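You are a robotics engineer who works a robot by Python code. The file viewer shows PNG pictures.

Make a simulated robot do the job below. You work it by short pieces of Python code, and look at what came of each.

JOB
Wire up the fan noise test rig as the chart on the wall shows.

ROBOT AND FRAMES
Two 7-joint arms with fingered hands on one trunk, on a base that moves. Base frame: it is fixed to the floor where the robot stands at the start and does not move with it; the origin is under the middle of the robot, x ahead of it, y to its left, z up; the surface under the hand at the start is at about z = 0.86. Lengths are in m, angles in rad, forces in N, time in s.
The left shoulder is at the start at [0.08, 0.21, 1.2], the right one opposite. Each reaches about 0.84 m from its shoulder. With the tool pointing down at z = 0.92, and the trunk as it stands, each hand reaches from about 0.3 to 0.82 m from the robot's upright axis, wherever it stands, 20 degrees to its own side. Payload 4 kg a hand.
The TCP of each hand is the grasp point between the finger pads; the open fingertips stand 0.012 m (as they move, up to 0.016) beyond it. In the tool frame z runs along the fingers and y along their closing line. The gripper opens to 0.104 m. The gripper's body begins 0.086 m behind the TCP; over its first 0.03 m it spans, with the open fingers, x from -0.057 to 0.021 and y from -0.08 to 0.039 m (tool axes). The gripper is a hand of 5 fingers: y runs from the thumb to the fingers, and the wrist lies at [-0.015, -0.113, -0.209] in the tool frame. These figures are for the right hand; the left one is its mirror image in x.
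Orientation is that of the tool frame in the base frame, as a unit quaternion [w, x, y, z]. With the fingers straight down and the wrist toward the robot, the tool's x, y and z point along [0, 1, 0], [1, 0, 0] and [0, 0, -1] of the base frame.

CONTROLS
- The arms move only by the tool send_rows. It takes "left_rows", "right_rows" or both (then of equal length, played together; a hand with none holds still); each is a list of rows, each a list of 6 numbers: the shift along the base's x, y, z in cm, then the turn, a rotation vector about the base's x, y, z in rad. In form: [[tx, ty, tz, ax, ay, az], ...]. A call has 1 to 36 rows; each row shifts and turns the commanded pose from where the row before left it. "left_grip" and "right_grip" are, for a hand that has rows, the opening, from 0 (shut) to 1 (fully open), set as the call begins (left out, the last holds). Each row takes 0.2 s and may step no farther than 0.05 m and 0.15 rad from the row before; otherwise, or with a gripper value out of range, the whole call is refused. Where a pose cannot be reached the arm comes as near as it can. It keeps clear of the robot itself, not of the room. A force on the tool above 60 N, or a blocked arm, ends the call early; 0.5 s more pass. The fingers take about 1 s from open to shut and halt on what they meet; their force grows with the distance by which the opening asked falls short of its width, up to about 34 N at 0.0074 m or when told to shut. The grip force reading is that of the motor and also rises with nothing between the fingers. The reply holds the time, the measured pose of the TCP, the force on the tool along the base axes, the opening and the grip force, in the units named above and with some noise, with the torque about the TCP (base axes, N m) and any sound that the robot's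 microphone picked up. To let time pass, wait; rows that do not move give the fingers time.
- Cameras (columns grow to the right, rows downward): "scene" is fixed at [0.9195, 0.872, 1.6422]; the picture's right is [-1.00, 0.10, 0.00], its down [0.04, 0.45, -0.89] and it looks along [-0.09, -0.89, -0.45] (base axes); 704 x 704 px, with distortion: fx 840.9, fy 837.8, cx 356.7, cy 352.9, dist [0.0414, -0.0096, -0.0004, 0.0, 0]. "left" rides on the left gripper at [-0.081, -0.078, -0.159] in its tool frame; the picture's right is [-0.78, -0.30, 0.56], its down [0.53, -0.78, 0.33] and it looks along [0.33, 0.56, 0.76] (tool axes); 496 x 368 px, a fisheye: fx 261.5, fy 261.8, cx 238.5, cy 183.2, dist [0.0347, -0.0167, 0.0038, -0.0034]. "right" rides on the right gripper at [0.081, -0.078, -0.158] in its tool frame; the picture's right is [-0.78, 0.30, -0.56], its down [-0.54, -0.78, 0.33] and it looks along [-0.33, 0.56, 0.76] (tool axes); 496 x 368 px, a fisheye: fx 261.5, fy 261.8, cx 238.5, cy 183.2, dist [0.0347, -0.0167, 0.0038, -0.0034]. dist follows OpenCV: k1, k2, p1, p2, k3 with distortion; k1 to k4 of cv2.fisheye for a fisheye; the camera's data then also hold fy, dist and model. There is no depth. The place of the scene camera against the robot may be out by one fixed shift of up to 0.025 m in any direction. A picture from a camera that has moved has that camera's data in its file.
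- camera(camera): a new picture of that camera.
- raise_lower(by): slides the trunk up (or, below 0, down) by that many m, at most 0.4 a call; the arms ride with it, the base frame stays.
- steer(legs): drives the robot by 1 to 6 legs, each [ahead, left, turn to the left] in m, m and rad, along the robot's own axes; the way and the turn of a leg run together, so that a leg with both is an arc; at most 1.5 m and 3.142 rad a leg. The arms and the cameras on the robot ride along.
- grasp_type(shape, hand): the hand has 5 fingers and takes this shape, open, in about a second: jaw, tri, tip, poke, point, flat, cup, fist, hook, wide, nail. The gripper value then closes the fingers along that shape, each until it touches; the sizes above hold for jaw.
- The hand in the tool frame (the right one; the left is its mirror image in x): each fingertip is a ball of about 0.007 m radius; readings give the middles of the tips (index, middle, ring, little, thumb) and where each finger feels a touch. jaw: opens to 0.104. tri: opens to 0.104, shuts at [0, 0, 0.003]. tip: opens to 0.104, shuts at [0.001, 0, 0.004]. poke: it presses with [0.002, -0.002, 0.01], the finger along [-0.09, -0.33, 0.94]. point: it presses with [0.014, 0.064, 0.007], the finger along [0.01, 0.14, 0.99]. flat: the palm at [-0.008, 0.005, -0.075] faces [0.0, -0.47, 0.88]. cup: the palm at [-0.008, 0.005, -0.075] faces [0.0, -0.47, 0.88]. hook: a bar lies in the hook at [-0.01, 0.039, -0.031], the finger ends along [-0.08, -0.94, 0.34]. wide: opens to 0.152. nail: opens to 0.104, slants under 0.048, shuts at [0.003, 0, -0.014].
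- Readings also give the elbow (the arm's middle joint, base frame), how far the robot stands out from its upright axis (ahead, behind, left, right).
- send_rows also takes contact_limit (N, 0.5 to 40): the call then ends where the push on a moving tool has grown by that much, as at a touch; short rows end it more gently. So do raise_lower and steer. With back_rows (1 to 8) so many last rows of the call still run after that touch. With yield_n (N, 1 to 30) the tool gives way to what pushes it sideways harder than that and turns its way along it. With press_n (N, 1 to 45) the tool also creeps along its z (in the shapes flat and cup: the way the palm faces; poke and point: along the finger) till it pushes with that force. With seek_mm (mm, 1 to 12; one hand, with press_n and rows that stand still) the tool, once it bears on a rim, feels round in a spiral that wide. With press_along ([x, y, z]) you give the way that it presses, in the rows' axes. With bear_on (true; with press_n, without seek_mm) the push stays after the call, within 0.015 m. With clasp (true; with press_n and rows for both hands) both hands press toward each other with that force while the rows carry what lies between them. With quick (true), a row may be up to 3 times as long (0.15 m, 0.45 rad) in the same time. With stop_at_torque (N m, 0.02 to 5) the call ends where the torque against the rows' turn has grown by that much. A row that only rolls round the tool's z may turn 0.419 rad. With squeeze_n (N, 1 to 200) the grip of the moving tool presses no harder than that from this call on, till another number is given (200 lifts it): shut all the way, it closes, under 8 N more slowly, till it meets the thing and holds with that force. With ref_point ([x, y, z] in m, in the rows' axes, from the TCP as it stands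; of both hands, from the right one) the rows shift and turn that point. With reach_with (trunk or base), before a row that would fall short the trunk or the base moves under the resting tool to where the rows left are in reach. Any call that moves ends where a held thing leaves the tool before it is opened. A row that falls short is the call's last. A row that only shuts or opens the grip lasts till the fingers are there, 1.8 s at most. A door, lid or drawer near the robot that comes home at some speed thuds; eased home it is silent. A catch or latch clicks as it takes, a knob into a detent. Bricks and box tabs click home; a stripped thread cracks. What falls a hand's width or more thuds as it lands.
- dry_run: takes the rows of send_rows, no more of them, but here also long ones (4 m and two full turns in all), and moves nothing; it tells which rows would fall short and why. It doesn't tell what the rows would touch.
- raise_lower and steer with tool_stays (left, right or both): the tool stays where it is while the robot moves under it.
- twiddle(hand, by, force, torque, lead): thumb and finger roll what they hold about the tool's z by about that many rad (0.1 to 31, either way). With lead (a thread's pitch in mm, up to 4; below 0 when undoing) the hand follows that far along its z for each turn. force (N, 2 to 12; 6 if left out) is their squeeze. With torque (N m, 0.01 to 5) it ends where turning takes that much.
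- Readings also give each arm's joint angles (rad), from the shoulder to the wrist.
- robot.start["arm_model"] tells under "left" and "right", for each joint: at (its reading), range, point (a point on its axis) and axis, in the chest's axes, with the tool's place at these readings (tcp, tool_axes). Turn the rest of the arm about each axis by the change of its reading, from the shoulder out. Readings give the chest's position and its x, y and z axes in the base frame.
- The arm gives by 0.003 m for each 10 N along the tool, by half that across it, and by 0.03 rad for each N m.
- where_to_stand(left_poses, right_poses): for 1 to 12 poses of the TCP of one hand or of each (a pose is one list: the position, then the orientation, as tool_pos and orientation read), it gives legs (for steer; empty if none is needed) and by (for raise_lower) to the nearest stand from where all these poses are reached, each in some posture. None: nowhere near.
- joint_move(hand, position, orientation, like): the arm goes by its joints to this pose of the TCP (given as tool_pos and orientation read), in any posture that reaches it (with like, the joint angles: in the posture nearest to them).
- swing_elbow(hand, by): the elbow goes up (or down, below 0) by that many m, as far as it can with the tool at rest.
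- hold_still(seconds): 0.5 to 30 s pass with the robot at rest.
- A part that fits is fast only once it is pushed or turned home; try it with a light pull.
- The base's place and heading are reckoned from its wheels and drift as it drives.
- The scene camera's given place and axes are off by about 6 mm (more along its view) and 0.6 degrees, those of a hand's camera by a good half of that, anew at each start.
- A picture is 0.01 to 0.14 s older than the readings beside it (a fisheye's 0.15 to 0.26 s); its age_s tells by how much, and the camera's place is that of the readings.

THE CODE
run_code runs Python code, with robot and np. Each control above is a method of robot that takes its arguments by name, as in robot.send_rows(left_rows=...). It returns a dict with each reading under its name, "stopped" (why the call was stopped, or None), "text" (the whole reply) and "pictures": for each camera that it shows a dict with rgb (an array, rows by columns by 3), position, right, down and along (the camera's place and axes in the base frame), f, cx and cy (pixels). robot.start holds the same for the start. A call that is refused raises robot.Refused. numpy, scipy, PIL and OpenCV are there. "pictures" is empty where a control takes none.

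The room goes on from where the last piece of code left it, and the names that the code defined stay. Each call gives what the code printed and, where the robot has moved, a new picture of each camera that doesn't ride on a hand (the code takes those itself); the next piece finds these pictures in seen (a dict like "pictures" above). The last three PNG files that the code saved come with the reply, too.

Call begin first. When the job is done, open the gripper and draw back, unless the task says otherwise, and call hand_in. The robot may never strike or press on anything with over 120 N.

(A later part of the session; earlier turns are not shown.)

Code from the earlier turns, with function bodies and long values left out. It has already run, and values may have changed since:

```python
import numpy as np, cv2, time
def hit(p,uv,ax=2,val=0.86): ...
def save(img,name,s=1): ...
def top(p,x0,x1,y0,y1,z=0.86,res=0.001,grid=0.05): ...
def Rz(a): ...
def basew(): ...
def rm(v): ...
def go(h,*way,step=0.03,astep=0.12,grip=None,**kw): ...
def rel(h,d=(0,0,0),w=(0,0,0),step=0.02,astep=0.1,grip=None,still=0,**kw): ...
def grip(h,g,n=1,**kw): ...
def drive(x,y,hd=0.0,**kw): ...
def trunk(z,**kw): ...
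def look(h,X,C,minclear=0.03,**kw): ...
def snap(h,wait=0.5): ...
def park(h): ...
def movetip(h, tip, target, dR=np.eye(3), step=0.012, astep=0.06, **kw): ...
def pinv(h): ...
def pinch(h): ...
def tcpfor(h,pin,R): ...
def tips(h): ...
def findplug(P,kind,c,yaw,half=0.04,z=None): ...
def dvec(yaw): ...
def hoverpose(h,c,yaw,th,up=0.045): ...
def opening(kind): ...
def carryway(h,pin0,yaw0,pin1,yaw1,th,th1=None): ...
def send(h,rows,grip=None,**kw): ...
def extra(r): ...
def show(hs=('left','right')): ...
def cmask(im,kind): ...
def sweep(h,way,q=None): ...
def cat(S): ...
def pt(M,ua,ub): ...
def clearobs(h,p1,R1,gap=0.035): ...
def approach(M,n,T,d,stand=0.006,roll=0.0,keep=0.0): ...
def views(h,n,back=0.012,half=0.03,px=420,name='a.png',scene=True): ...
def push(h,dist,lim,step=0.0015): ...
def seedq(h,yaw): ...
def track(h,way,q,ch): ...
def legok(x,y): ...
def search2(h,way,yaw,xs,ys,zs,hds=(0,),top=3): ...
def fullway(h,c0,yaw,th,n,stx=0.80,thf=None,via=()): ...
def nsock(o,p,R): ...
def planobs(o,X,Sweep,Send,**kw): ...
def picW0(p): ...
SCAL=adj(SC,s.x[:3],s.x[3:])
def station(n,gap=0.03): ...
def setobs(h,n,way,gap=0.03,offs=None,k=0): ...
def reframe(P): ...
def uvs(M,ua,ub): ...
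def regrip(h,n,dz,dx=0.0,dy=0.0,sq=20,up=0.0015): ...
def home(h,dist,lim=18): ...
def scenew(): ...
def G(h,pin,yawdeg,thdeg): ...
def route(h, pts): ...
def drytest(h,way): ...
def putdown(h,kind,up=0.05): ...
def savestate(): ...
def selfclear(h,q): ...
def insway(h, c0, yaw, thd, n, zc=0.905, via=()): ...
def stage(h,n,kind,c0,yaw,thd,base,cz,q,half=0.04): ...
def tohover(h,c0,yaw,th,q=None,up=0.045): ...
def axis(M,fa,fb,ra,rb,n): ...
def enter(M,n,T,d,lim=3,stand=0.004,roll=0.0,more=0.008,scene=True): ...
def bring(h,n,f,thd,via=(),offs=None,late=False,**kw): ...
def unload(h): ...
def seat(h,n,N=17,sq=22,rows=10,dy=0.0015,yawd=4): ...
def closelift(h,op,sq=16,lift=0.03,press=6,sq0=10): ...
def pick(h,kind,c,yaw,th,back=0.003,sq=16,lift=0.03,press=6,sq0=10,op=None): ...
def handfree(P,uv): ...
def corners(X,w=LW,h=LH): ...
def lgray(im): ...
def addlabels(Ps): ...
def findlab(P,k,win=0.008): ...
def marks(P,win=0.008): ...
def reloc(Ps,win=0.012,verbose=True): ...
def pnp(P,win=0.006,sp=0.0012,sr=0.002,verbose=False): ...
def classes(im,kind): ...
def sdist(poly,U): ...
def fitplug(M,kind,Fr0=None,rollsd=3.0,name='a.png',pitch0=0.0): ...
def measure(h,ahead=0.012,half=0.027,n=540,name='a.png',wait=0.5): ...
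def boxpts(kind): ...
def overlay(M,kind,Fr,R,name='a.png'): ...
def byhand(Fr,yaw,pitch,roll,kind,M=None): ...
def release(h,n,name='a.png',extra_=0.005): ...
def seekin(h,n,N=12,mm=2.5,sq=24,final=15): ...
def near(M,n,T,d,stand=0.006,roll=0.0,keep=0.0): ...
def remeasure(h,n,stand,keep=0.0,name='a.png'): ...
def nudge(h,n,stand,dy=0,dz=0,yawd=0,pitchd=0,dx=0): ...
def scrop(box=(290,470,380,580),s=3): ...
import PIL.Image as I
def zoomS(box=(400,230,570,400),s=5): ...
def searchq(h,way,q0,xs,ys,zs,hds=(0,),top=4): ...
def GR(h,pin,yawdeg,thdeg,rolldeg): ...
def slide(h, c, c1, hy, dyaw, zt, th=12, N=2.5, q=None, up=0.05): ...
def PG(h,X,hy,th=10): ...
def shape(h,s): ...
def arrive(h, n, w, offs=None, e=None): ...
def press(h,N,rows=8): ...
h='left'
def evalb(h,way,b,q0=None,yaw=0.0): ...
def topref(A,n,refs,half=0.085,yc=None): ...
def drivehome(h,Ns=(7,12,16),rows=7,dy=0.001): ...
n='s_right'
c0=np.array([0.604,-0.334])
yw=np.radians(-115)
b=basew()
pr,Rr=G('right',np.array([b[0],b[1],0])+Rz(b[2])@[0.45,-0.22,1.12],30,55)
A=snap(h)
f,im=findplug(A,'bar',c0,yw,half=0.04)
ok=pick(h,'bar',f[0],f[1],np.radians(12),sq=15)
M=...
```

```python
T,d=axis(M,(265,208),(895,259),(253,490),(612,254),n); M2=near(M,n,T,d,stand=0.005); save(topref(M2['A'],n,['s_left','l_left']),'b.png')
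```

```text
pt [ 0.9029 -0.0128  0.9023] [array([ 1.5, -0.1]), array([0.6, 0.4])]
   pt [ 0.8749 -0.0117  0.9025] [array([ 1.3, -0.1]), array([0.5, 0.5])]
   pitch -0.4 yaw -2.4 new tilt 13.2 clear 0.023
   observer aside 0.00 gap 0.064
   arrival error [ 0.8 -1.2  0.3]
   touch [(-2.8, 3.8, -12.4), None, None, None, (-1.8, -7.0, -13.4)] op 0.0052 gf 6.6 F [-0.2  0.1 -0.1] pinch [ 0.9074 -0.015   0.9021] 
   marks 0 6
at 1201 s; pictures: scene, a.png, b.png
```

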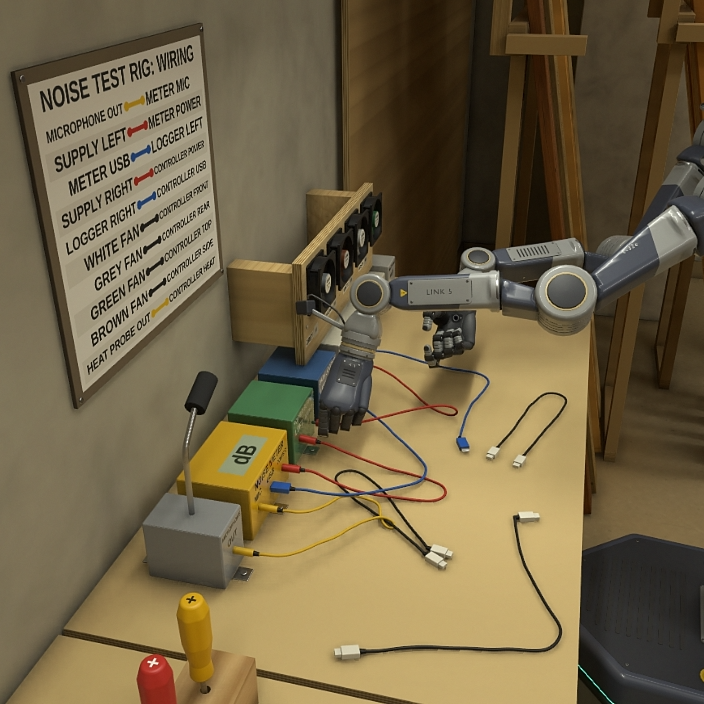

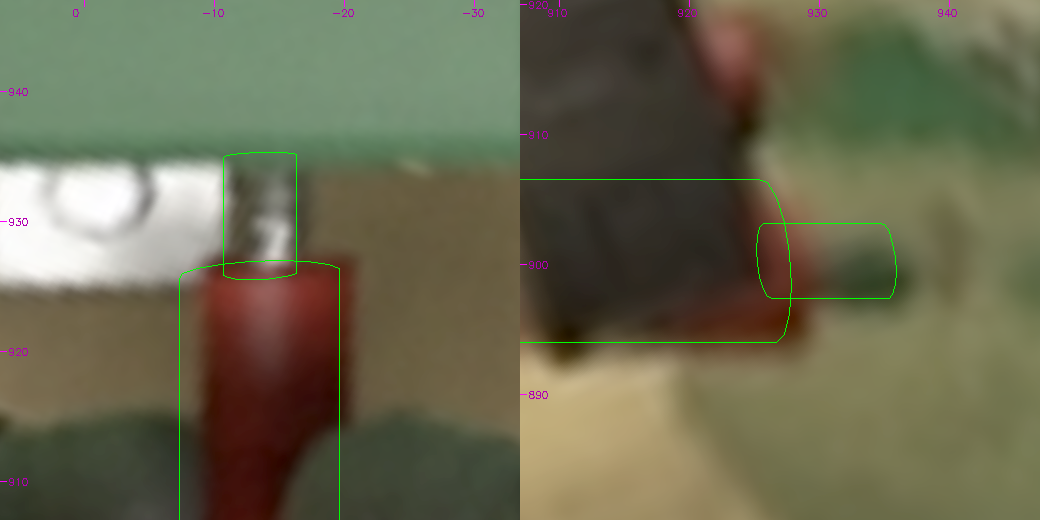

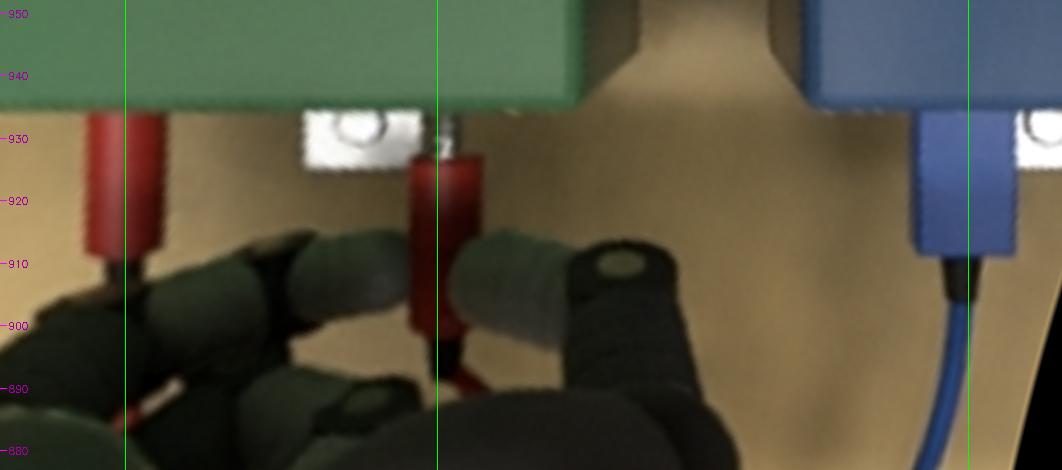

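```python
rel(h,[0.0,0.0014,0.0009],still=2); M2=remeasure(h,n,0.004,name='b.png'); m,r=push(h,0.011,2.5,step=0.001); M3=remeasure(h,n,0.004-m)
```

```text
touch [(-3.3, 4.4, -11.4), None, None, None, (-1.6, -7.2, -12.9)] op 0.0052 gf 6.6 F [ 0.2 -0.2  0. ] pinch [ 0.9075 -0.0135  0.9039] 
   marks 0 6
   [stopped in row 9 (left hand): contact]
   moved [ 5.5  0.9 -2. ]
   touch [(-4.9, 4.3, -11.2), None, None, None, (-5.2, -6.5, -12.0)] op 0.0045 gf 10.8 F [-2.1 -0.3 -0.7] pinch [ 0.913  -0.0126  0.9019] 
   touch [(-2.1, 4.3, -10.9), None, None, None, (-2.7, -6.8, -12.3)] op 0.0044 gf 11.0 F [-2.  -0.1 -0.4] pinch [ 0.9146 -0.0126  0.9028] 
   marks 0 6
at 1206 s; pictures: scene, b.png, a.png
```

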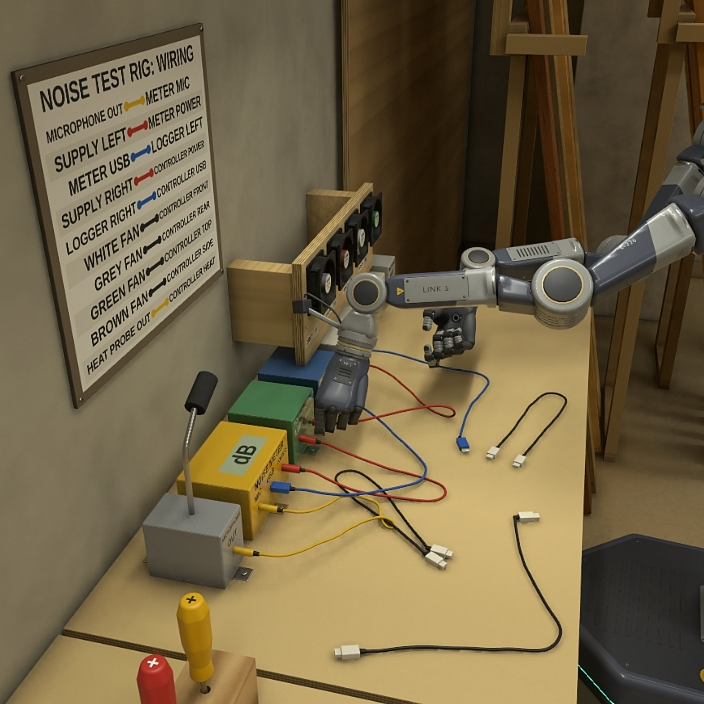

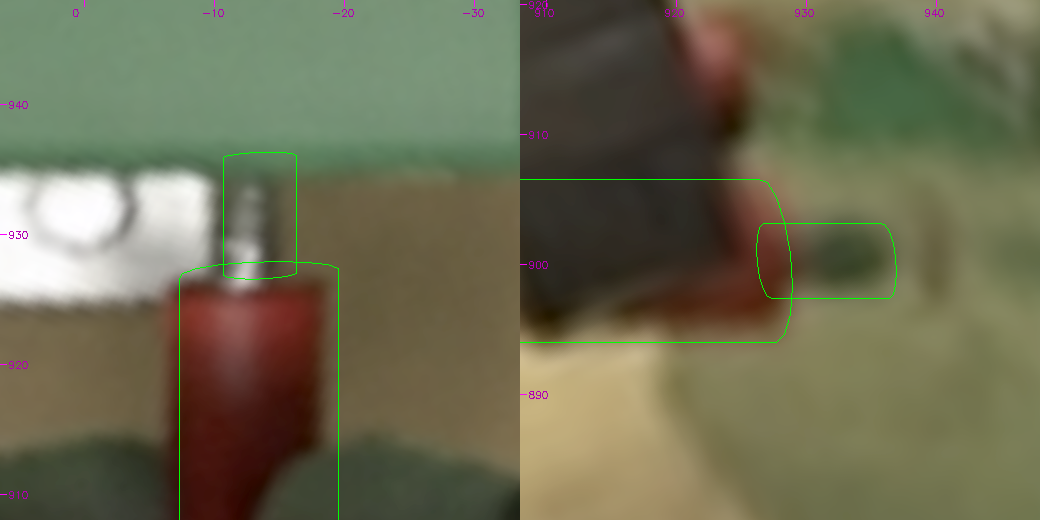

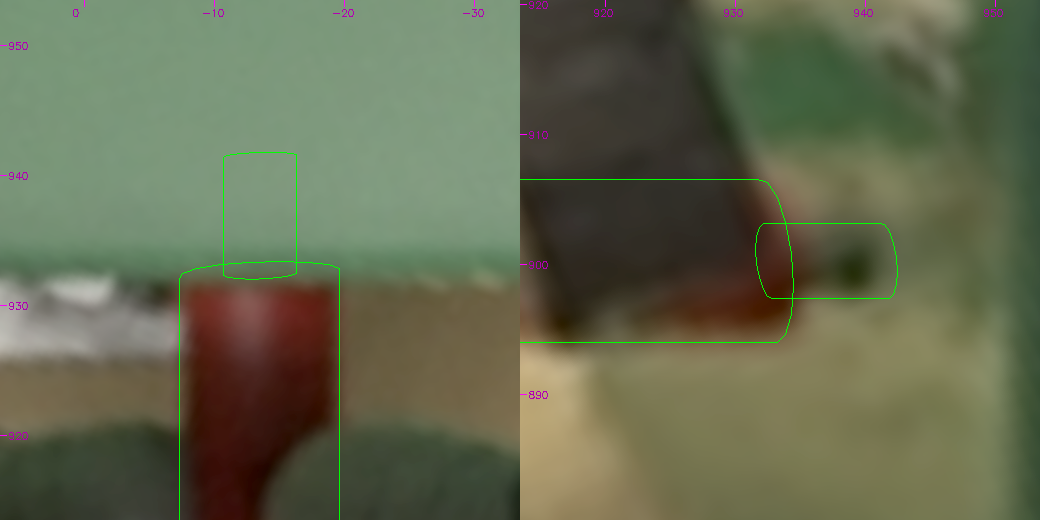

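```python
grip(h,0.0,squeeze_n=17); sn=press(h,8,6) or press(h,11.5,6); M3=remeasure(h,n,-0.005); save(topref(M3['A'],n,['s_left','l_left']),'b.png')
```

```text
N 8 moved [2.7 1.2 0. ]
   touch [(-1.0, 2.6, -10.0), None, None, None, (-4.8, -6.7, -11.4)] op 0.004 gf 17.1 F [-4.8 -1.6  0.4] pinch [ 0.9159 -0.0123  0.9037] 
   N 11.5 moved [ 3.   0.3 -2.7]
   touch [(-1.0, 4.7, -10.8), None, None, None, (-3.9, -7.4, -11.0)] op 0.0039 gf 17.2 F [-9.  -1.9  0.8] pinch [ 0.9189 -0.012   0.901 ] 
   touch [(-2.2, 3.7, -10.5), None, None, None, (-3.9, -7.1, -10.7)] op 0.0039 gf 17.4 F [-10.2  -2.3   0.6] pinch [ 0.919  -0.0119  0.901 ] 
   marks 0 6
at 1210 s; pictures: scene, a.png, b.png
```

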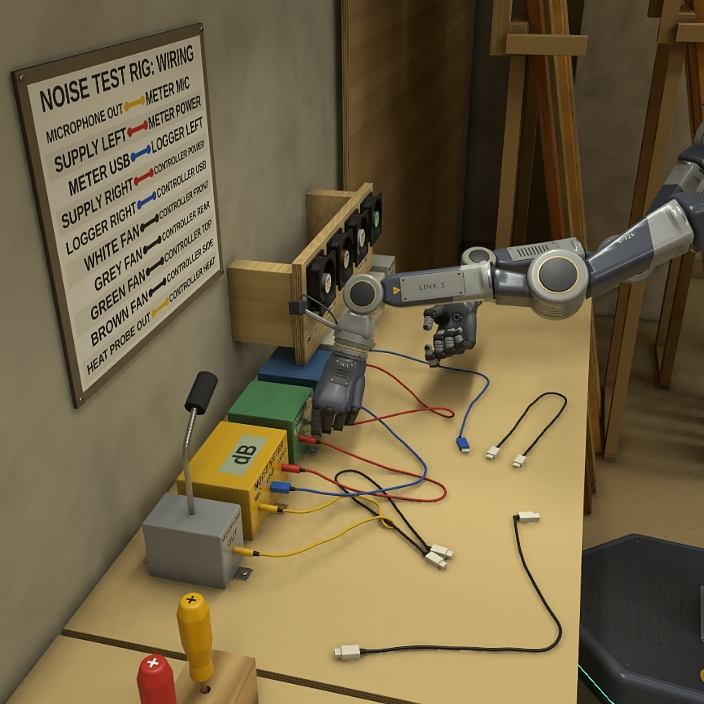

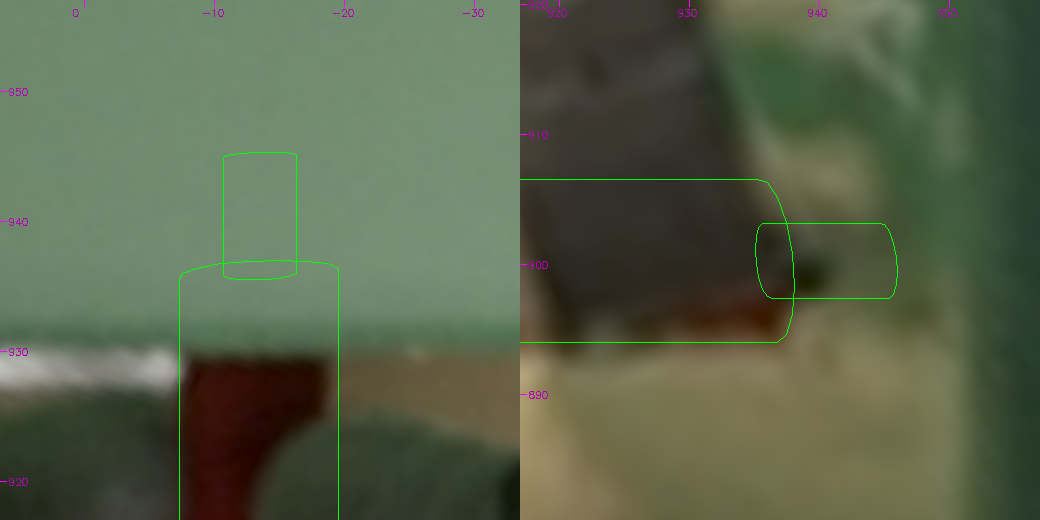

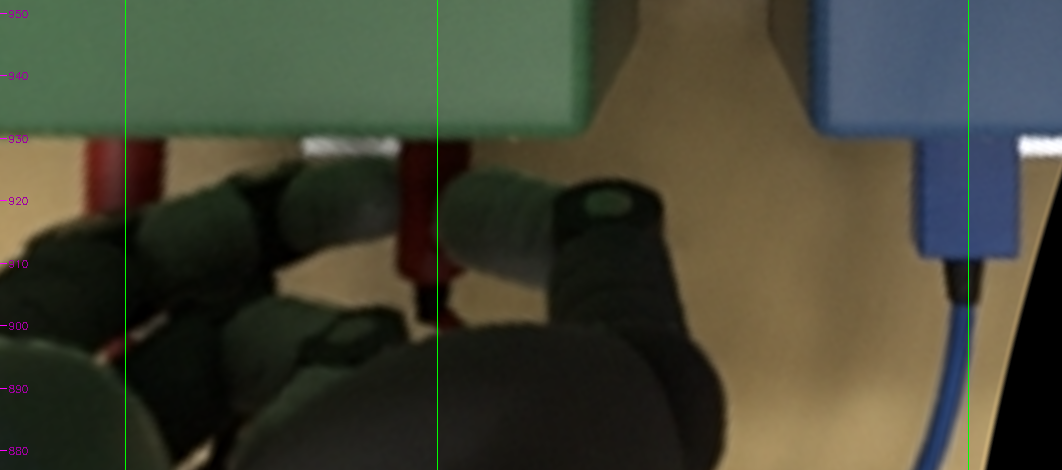

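```python
unload(h); grip(h,0.021/0.104,n=1); p0=pinch(h)
go(h,GR(h,[0.9185,-0.0132,0.9015],0,20,-5),G(h,[0.9185,-0.0132,0.8995],0,26),step=0.004,astep=0.06); send(h,[[0.]*6]*2); tips(h)
dz=0.8982-pinch(h)[2]; rel(h,[0,-0.0131-pinch(h)[1],dz],still=2); tips(h)
grip(h,0.0,n=2,squeeze_n=24); tips(h); M3=remeasure(h,n,-0.005)
```

```text
touch None op 0.0209 gf 0.1 F [ 0.1  0.2 -0.1] pinch [ 0.9179 -0.0136  0.8992] 
   touch [(2.1, 40.8, -22.2), None, None, None, None] op 0.0208 gf 0.0 F [ 0.2 -0.2  0.3] pinch [ 0.9192 -0.0123  0.8986] 
   touch [(-4.0, 3.8, -15.7), None, None, None, (-3.2, -7.7, -16.5)] op 0.0048 gf 23.9 F [-0.5 -0.1  0.1] pinch [ 0.919  -0.012   0.8982] 
   touch [(-4.4, 3.6, -15.3), None, None, None, (-3.6, -8.0, -15.9)] op 0.0048 gf 24.0 F [0.3 0.5 0.3] pinch [ 0.919  -0.012   0.8982] 
   marks 0 6
at 1218 s; pictures: scene, a.png
```

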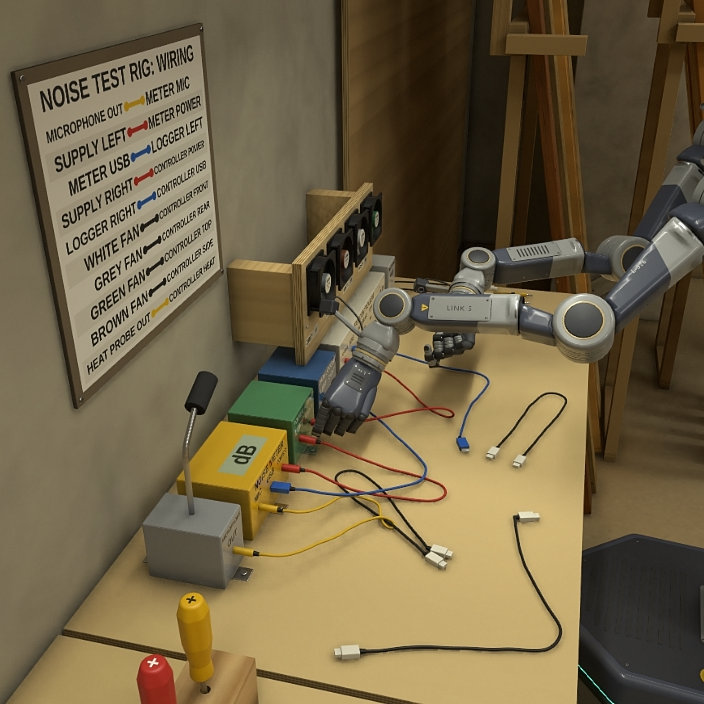

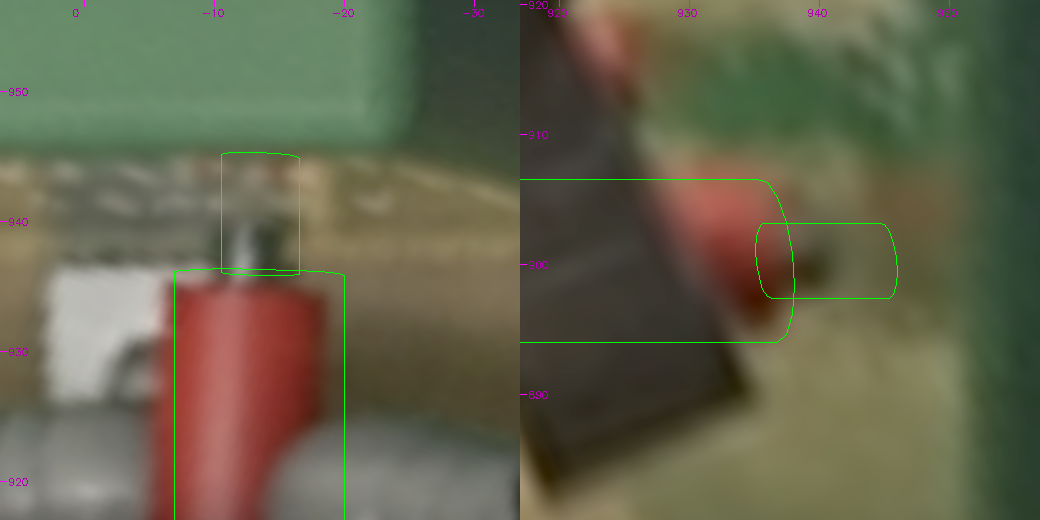

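```python
rel(h,[0,-0.0015,0],still=1); sn=drivehome(h,(9,14,17),dy=0.0005); print(sn)
if sn: release(h,n,extra_=0.006)
else: M3=remeasure(h,n,-0.009)
```

```text
N 9 moved [ 2.3  1.  -1. ]
   touch [(-3.8, 3.3, -15.0), None, None, None, (-2.0, -7.2, -15.6)] op 0.0049 gf 24.3 F [-7.5  1.9  0.1] pinch [ 0.9212 -0.0116  0.8973] 
   [heard: snap]
   N 14 moved [ 3.5 -0.4 -0.3]
   touch [(-4.0, 4.6, -14.6), None, None, None, (-1.6, -8.0, -17.5)] op 0.005 gf 24.3 F [-10.2   1.8   0.2] pinch [ 0.9247 -0.012   0.8968] HEARD snap
True
at 1227 s; pictures: scene, a.png
```

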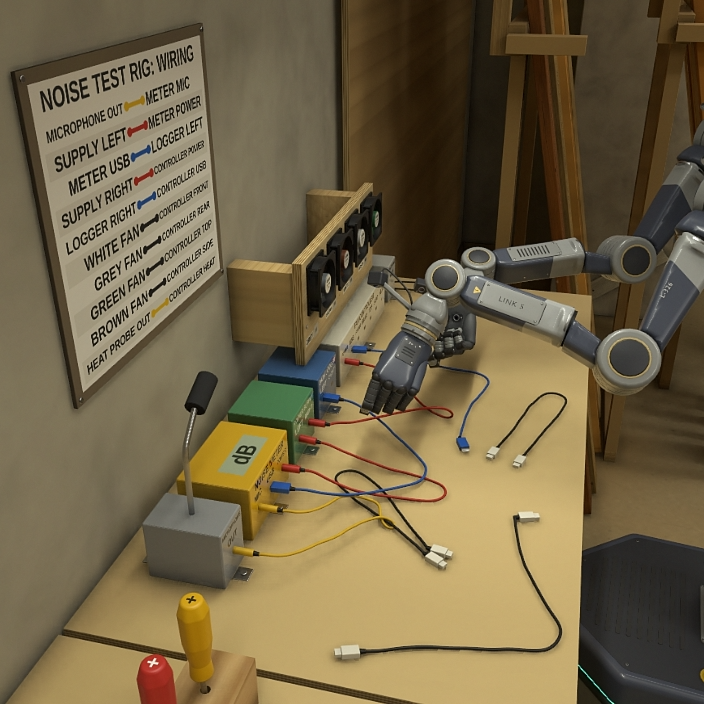

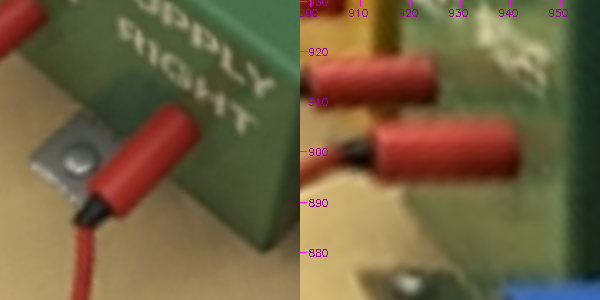

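```python
rel('left',[-0.06,0.05,0.10],step=0.04); rel('right',[-0.05,-0.05,0.08],step=0.04)
h='right'; n='l_right'; c0=np.array([0.687,-0.059]); yw=np.radians(112)
via=[([0.70,-0.09,0.94],70,30),([0.78,-0.14,0.945],10,30)]
w,e=insway(h,c0,yw,30,n,via=via)
o=search2(h,w+[e],yw,[0.19,0.22,0.25,0.28],[0.1,0.17,0.24,0.3],[1.24,1.28],hds=(0,0.15))
```

```text
plan right 0.26 (0.22, 0.17, 1.24, 0.0) [ 1.33  0.78 -1.5   1.43  1.47 -1.06 -0.32] [ 0.21  1.02 -0.72  0.61 -0.15 -1.28  2.04] m 0.31 q2 0.43 c 0.086
  plan right 0.24 (0.19, 0.17, 1.24, 0.0) [ 1.2   0.81 -1.42  1.32  1.5  -1.05 -0.34] [ 0.09  1.16 -0.71  0.27 -0.11 -1.13  2.07] m 0.24 q2 0.54 c 0.097
  plan right 0.24 (0.19, 0.1, 1.24, 0.15) [ 1.42  0.75 -1.56  1.52  1.36 -0.97 -0.15] [ 0.23  1.02 -0.65  0.58 -0.21 -1.34  2.11] m 0.25 q2 0.39 c 0.079
at 1229 s; pictures: scene
```

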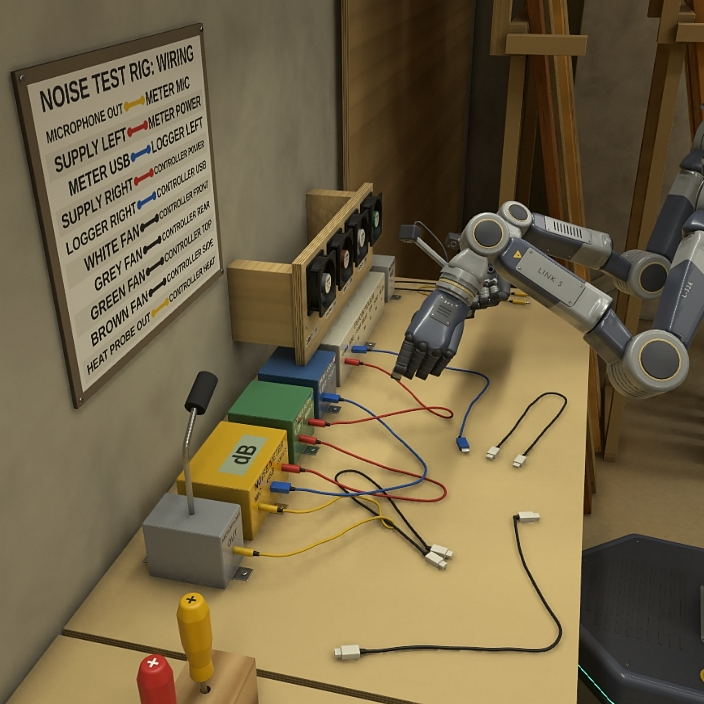

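```python
drive(0.15,-0.40,basew()[2])
f=stage(h,n,'usb',c0,yw,30,(0.225,0.17),1.25,o[0][2]); print(f)
```

```text
t 1248.1 base [0.2194 0.1684 0.007 ] cz 1.2492
  right [ 0.6833 -0.0878  0.8903] z [-0.19  0.46 -0.87] F [ 0.6 -0.  -0.5] op 0.0218 q [ 1.38  0.82 -1.43  1.46  1.5  -1.16 -0.32]
   plug usb [ 0.688  -0.0662] yaw 112.5 len 29.2 wid 17.2
(array([ 0.688 , -0.0662]), np.float64(1.9634954084936207))
at 1249 s; pictures: scene, a.png
```

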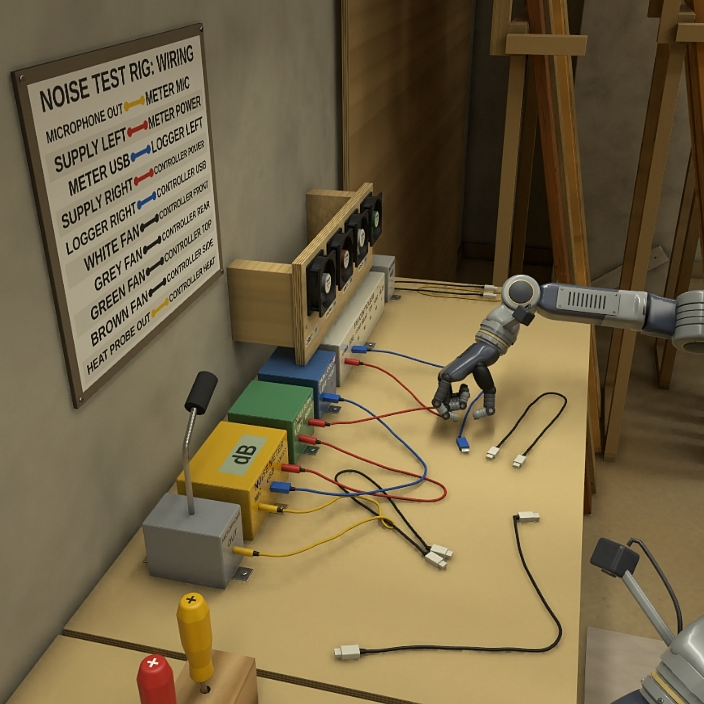

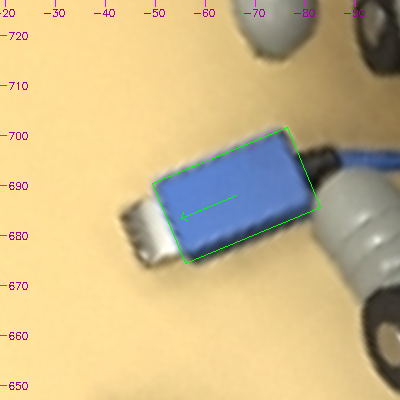

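```python
M=bring(h,n,f,30,via=via,late=True,sq=20)
```

```text
[stopped in row 7 (right hand): contact]
   touch [(0.0, 11.5, -10.2), None, None, None, (1.2, -14.9, -11.3)] op 0.0133 gf 7.4 F [-0.4  0.   6.3] pinch [ 0.6898 -0.0709  0.8668] 
   touch [(2.3, 6.8, -9.7), None, None, None, (1.6, -9.0, -11.8)] op 0.0097 gf 9.0 F [-0.5 -1.3 -0.3] pinch [ 0.6886 -0.0707  0.8942] 
   touch [(2.6, 6.5, -10.1), None, None, None, (0.9, -8.8, -10.8)] op 0.0096 gf 8.8 F [ 0.1 -0.   0. ] pinch [ 0.8466 -0.1477  0.9032] 
reloc n=13 [ 3.8  3.7  0.9 -4.1] med px 0.09
  obs 18 5.49 [0.7184 0.0254 1.0077] [-0.01 -0.95  0.3 ] [-0.1   0.64 -0.33  1.07  1.42 -1.42  2.02] (-0.09, 0.34, 0.11) (417, 90) socks 0
   touch [(1.0, 7.3, -9.6), None, None, None, (1.6, -9.6, -11.7)] op 0.0095 gf 8.9 F [-0.1  0.1 -0.1] pinch [ 0.8841 -0.1479  0.9036] 
   marks seen 8 8 c [ 0.8961 -0.1479  0.9006]
at 1269 s; pictures: scene, a.png
```

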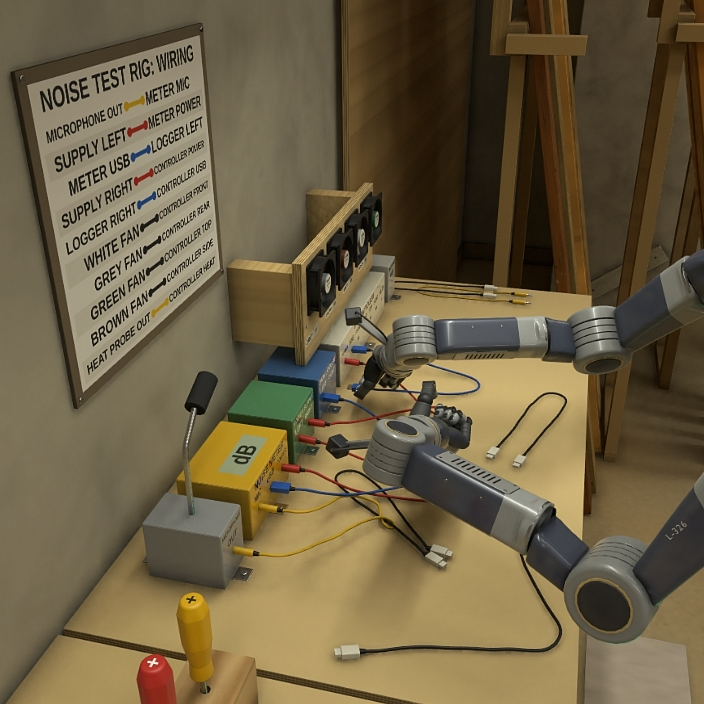

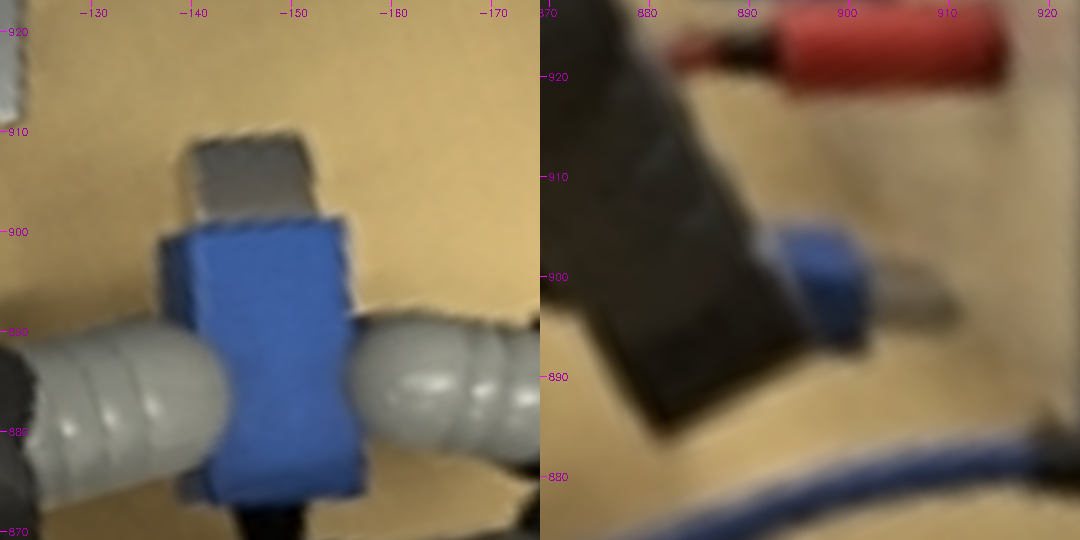

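```python
Fr=pt(M,(253,228),(852,288)); T,d,roll=byhand(Fr,2.5,-5.0,0,'usb',M)
```

```text
pt [ 0.9003 -0.1469  0.8991] [array([0.3, 0. ]), array([ 0.1, -0.1])]
at 1269 s; pictures: b.png
```

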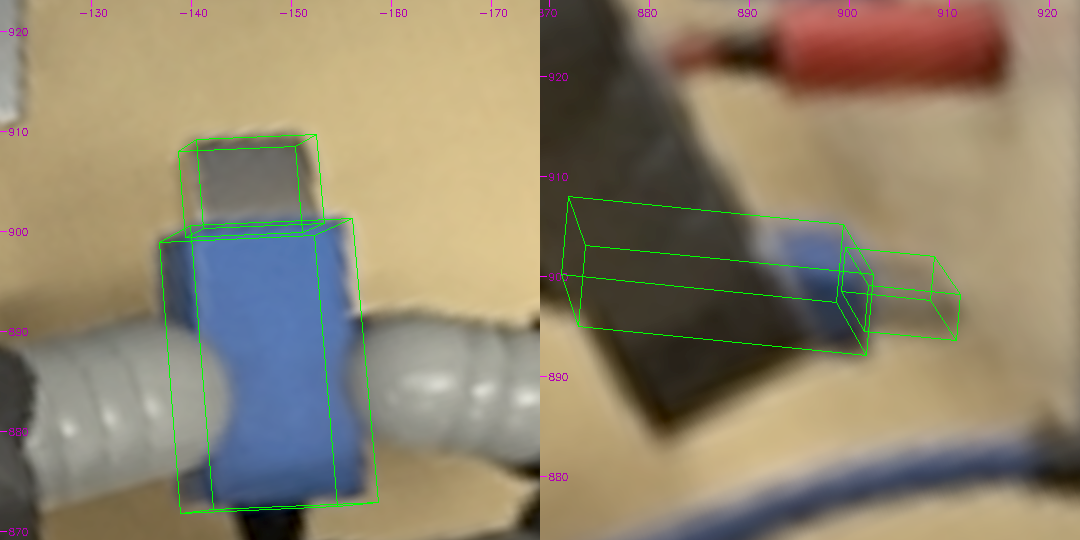

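```python
T,d,roll=byhand(Fr+[0.0002,0.0002,0],2.7,-4.0,0,'usb',M); M2=near(M,n,T,d,stand=0.005)
```

```text
pitch -4.0 yaw 2.7 new tilt 34.2 clear 0.040
   observer aside 0.00 gap 0.049
   arrival error [-0.7 -0.8 -1.6]
   touch [(1.7, 7.0, -9.5), None, None, None, (1.7, -9.6, -11.7)] op 0.0095 gf 9.0 F [ 0.2  0.  -0.5] pinch [ 0.9091 -0.1511  0.9034] 
   marks 7 8
at 1271 s; pictures: scene, b.png, a.png
```

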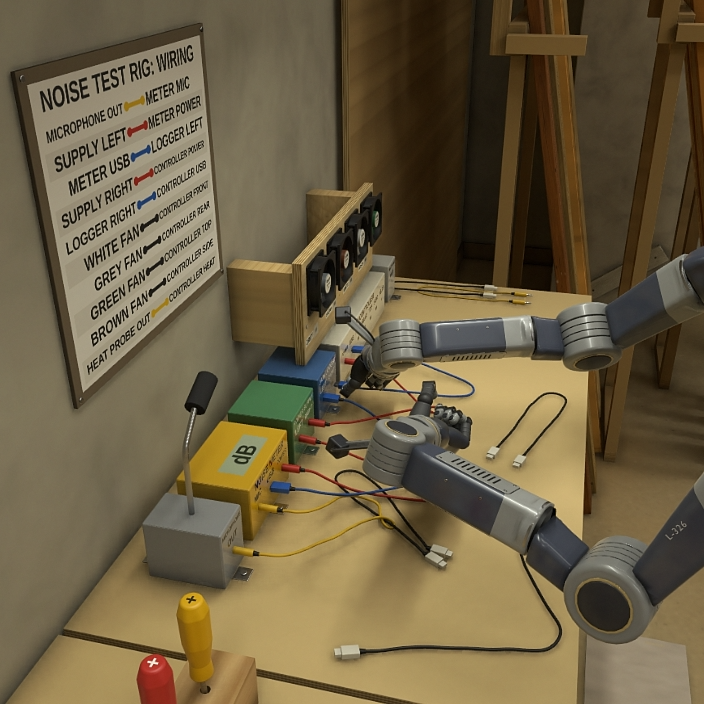

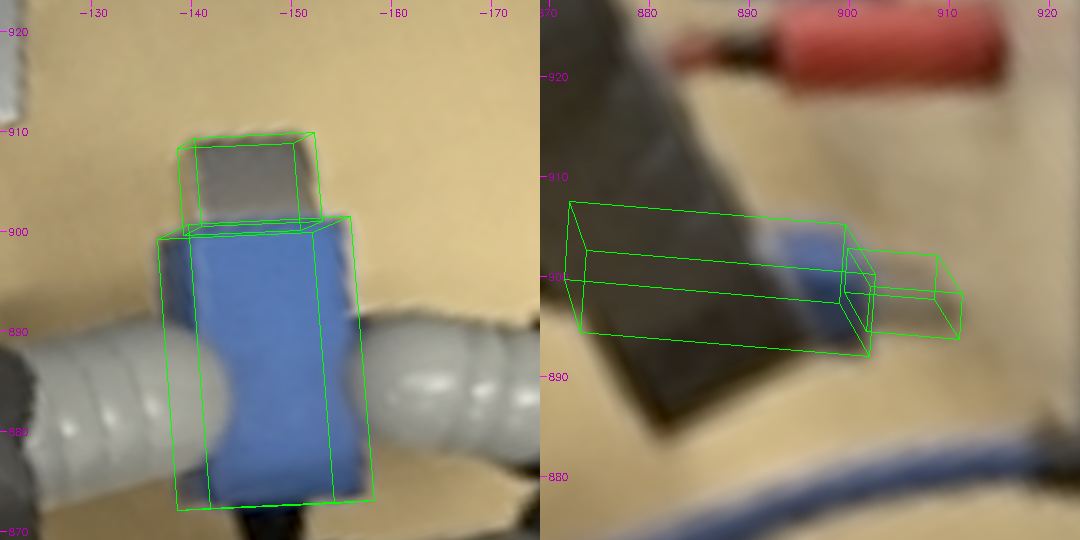

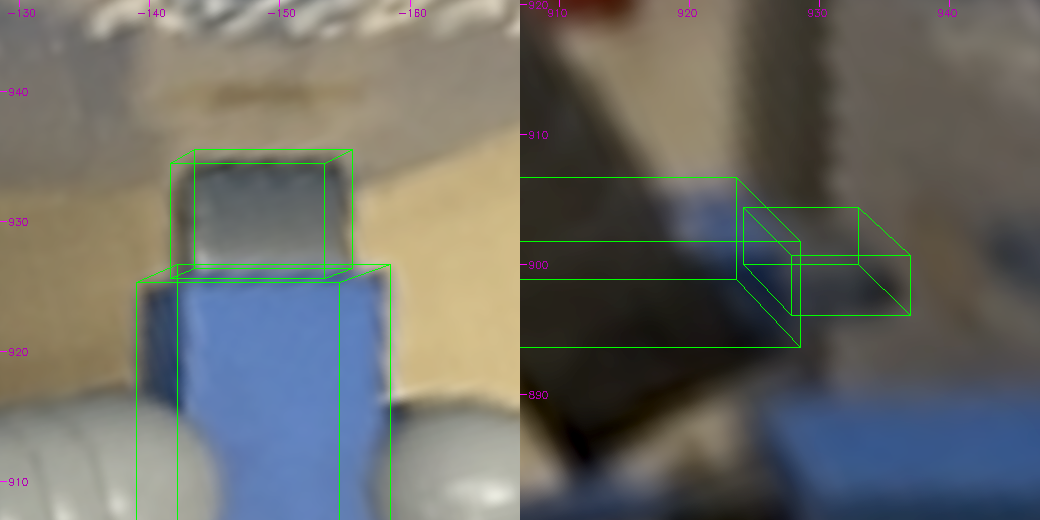

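```python
rel(h,[0.002,0.0005,0.0009],still=2); M2=remeasure(h,n,0.004,name='b.png'); m,r=push(h,0.012,2.5,step=0.0008); M3=remeasure(h,n,0.0035-m)
```

```text
touch [(1.2, 7.3, -9.4), None, None, None, (0.7, -9.0, -12.2)] op 0.0095 gf 8.9 F [-0.3  0.3  0.3] pinch [ 0.9109 -0.1495  0.9037] 
   marks 6 8
   [stopped in row 8 (right hand): contact]
   moved [4.2 0.5 1. ]
   touch [(-0.5, 7.2, -9.0), None, None, None, (0.0, -9.3, -10.3)] op 0.0092 gf 12.8 F [-0.3  0.4 -0.4] pinch [ 0.915  -0.149   0.9047] 
   touch [(1.1, 7.1, -10.3), None, None, None, (0.7, -8.7, -11.7)] op 0.0093 gf 8.8 F [-0.4  0.2  0. ] pinch [ 0.9147 -0.1492  0.9046] 
   marks 5 8
at 1275 s; pictures: scene, b.png, a.png
```

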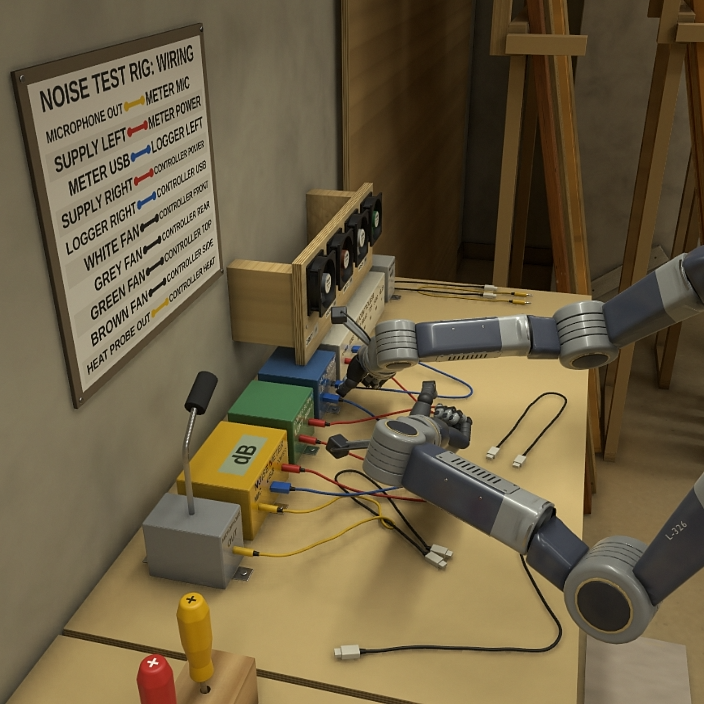

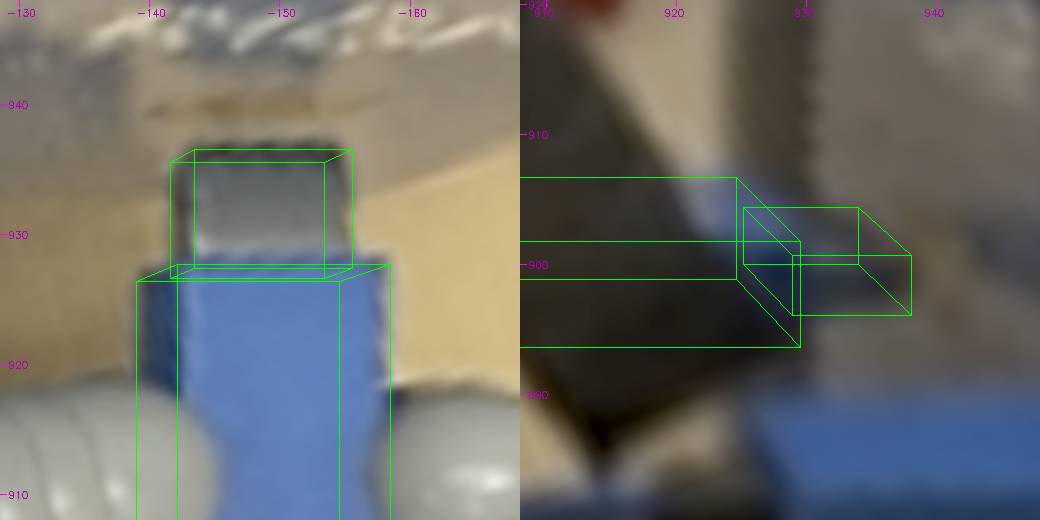

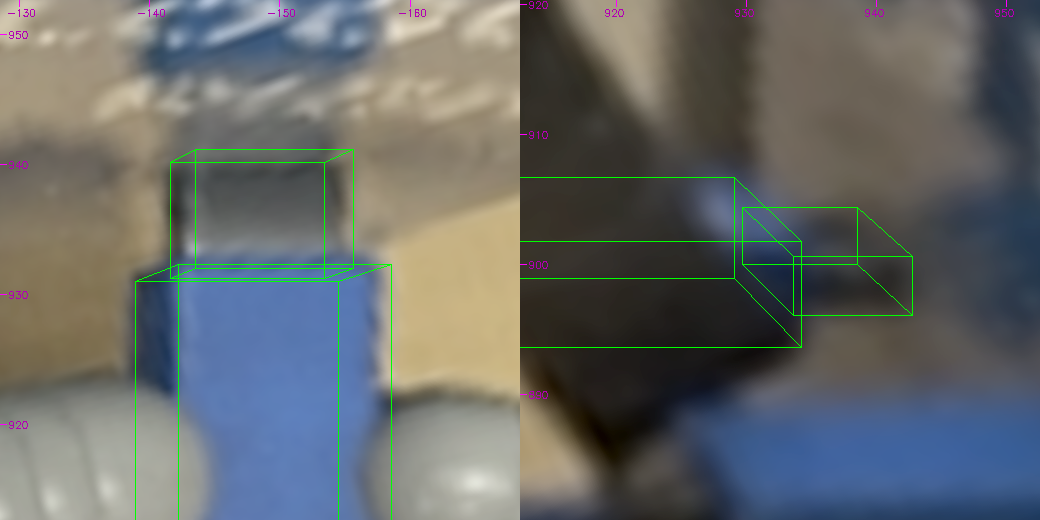

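```python
grip(h,0.0,squeeze_n=24); sn=drivehome(h,(6,11),dy=0.001); M3=remeasure(h,n,-0.005); print(sn)
```

```text
N 6 moved [ 3.5 -0.5 -0. ]
   touch [(2.3, 7.5, -11.2), None, None, None, (0.7, -9.7, -12.3)] op 0.0087 gf 23.7 F [-3.  -1.1  0.1] pinch [ 0.9181 -0.1498  0.9045] 
   N 11 moved [2.9 0.3 1.1]
   touch [(2.5, 6.4, -12.0), None, None, None, (2.7, -9.1, -13.7)] op 0.0087 gf 23.1 F [-8.9 -1.7  0.9] pinch [ 0.9212 -0.1494  0.9056] 
   touch [(2.2, 6.9, -12.6), None, None, None, (2.6, -7.7, -13.5)] op 0.0087 gf 23.5 F [-9.6 -1.8  0.8] pinch [ 0.9213 -0.1494  0.9056] 
   marks 4 6
False
at 1280 s; pictures: scene, a.png
```

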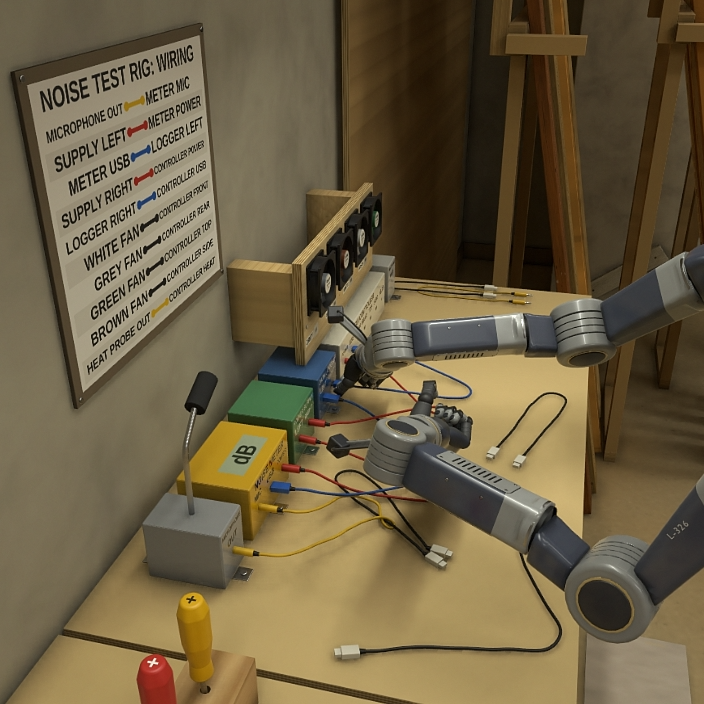

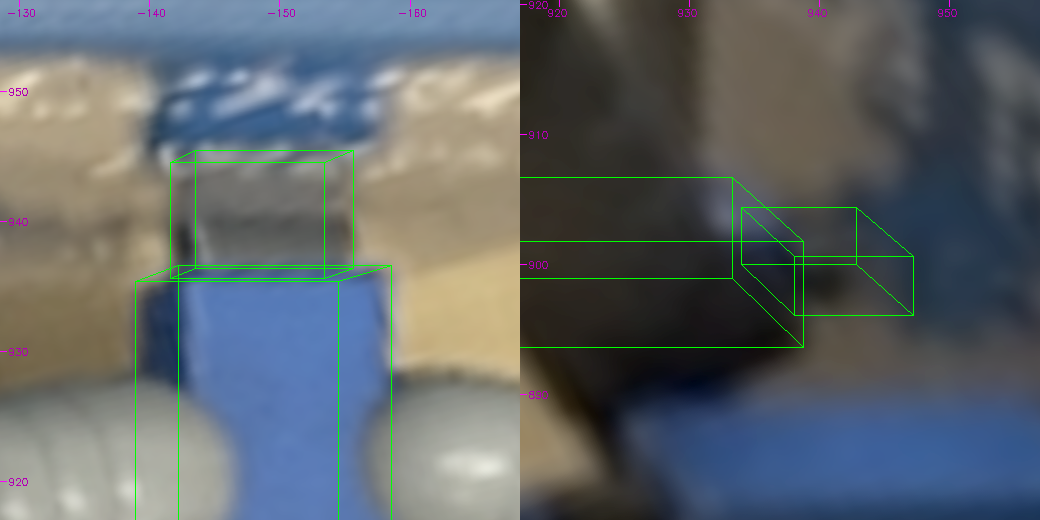

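```python
sn=drivehome(h,(15,17),dy=0.0005); print(sn)
if sn: release(h,n,extra_=0.005)
else: M3=remeasure(h,n,-0.009)
```

```text
[heard: snap]
   N 15 moved [ 5.   0.3 -0.9]
   touch [(2.1, 6.6, -10.4), None, None, None, (0.1, -8.6, -13.3)] op 0.0088 gf 24.1 F [-10.1  -1.4   0.9] pinch [ 0.9263 -0.149   0.9047] HEARD snap
True
at 1288 s; pictures: scene, a.png
```

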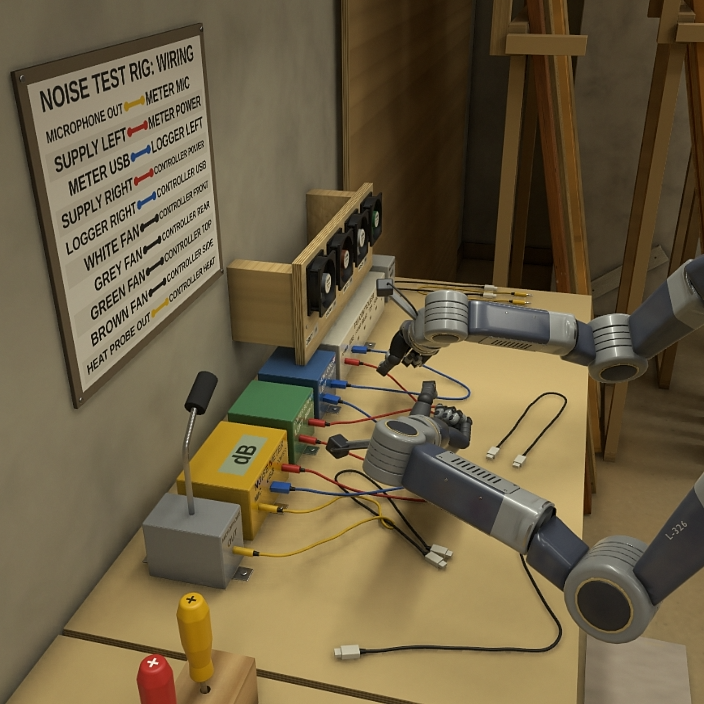

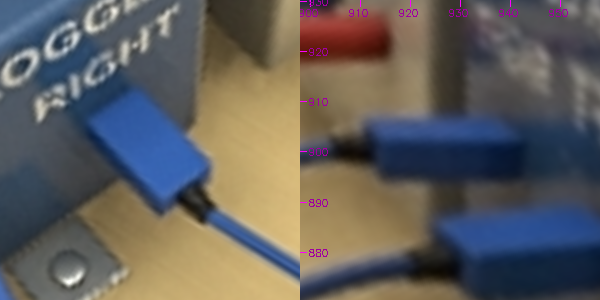

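```python
rel('left',[-0.06,0.03,0.08],step=0.04); park('left'); rel(h,[-0.10,0,0.12],step=0.04)
drive(0.18,-0.30); trunk(1.30)
A=look('right',[0.80,-0.68,0.86],[0.76,-0.62,1.16]); A=snap(h); reloc([A]); show(h)
save(top(A,0.58,1.02,-0.82,-0.56,z=0.864,res=0.0004),'a.png'); save(np.array(I.fromarray(A['rgb']).resize((992,736),I.LANCZOS)),'b.png')
```

```text
reloc: too few 1
t 1304.0 base [ 0.1752 -0.2992  0.0029] cz 1.2996
  right [ 0.6932 -0.6758  0.9877] z [ 0.    0.21 -0.98] F [-0.1  0.1 -0.1] op 0.0219 q [ 0.61  0.71 -0.52  1.4  -0.07 -1.87  1.22]
at 1304 s; pictures: scene, a.png, b.png
```

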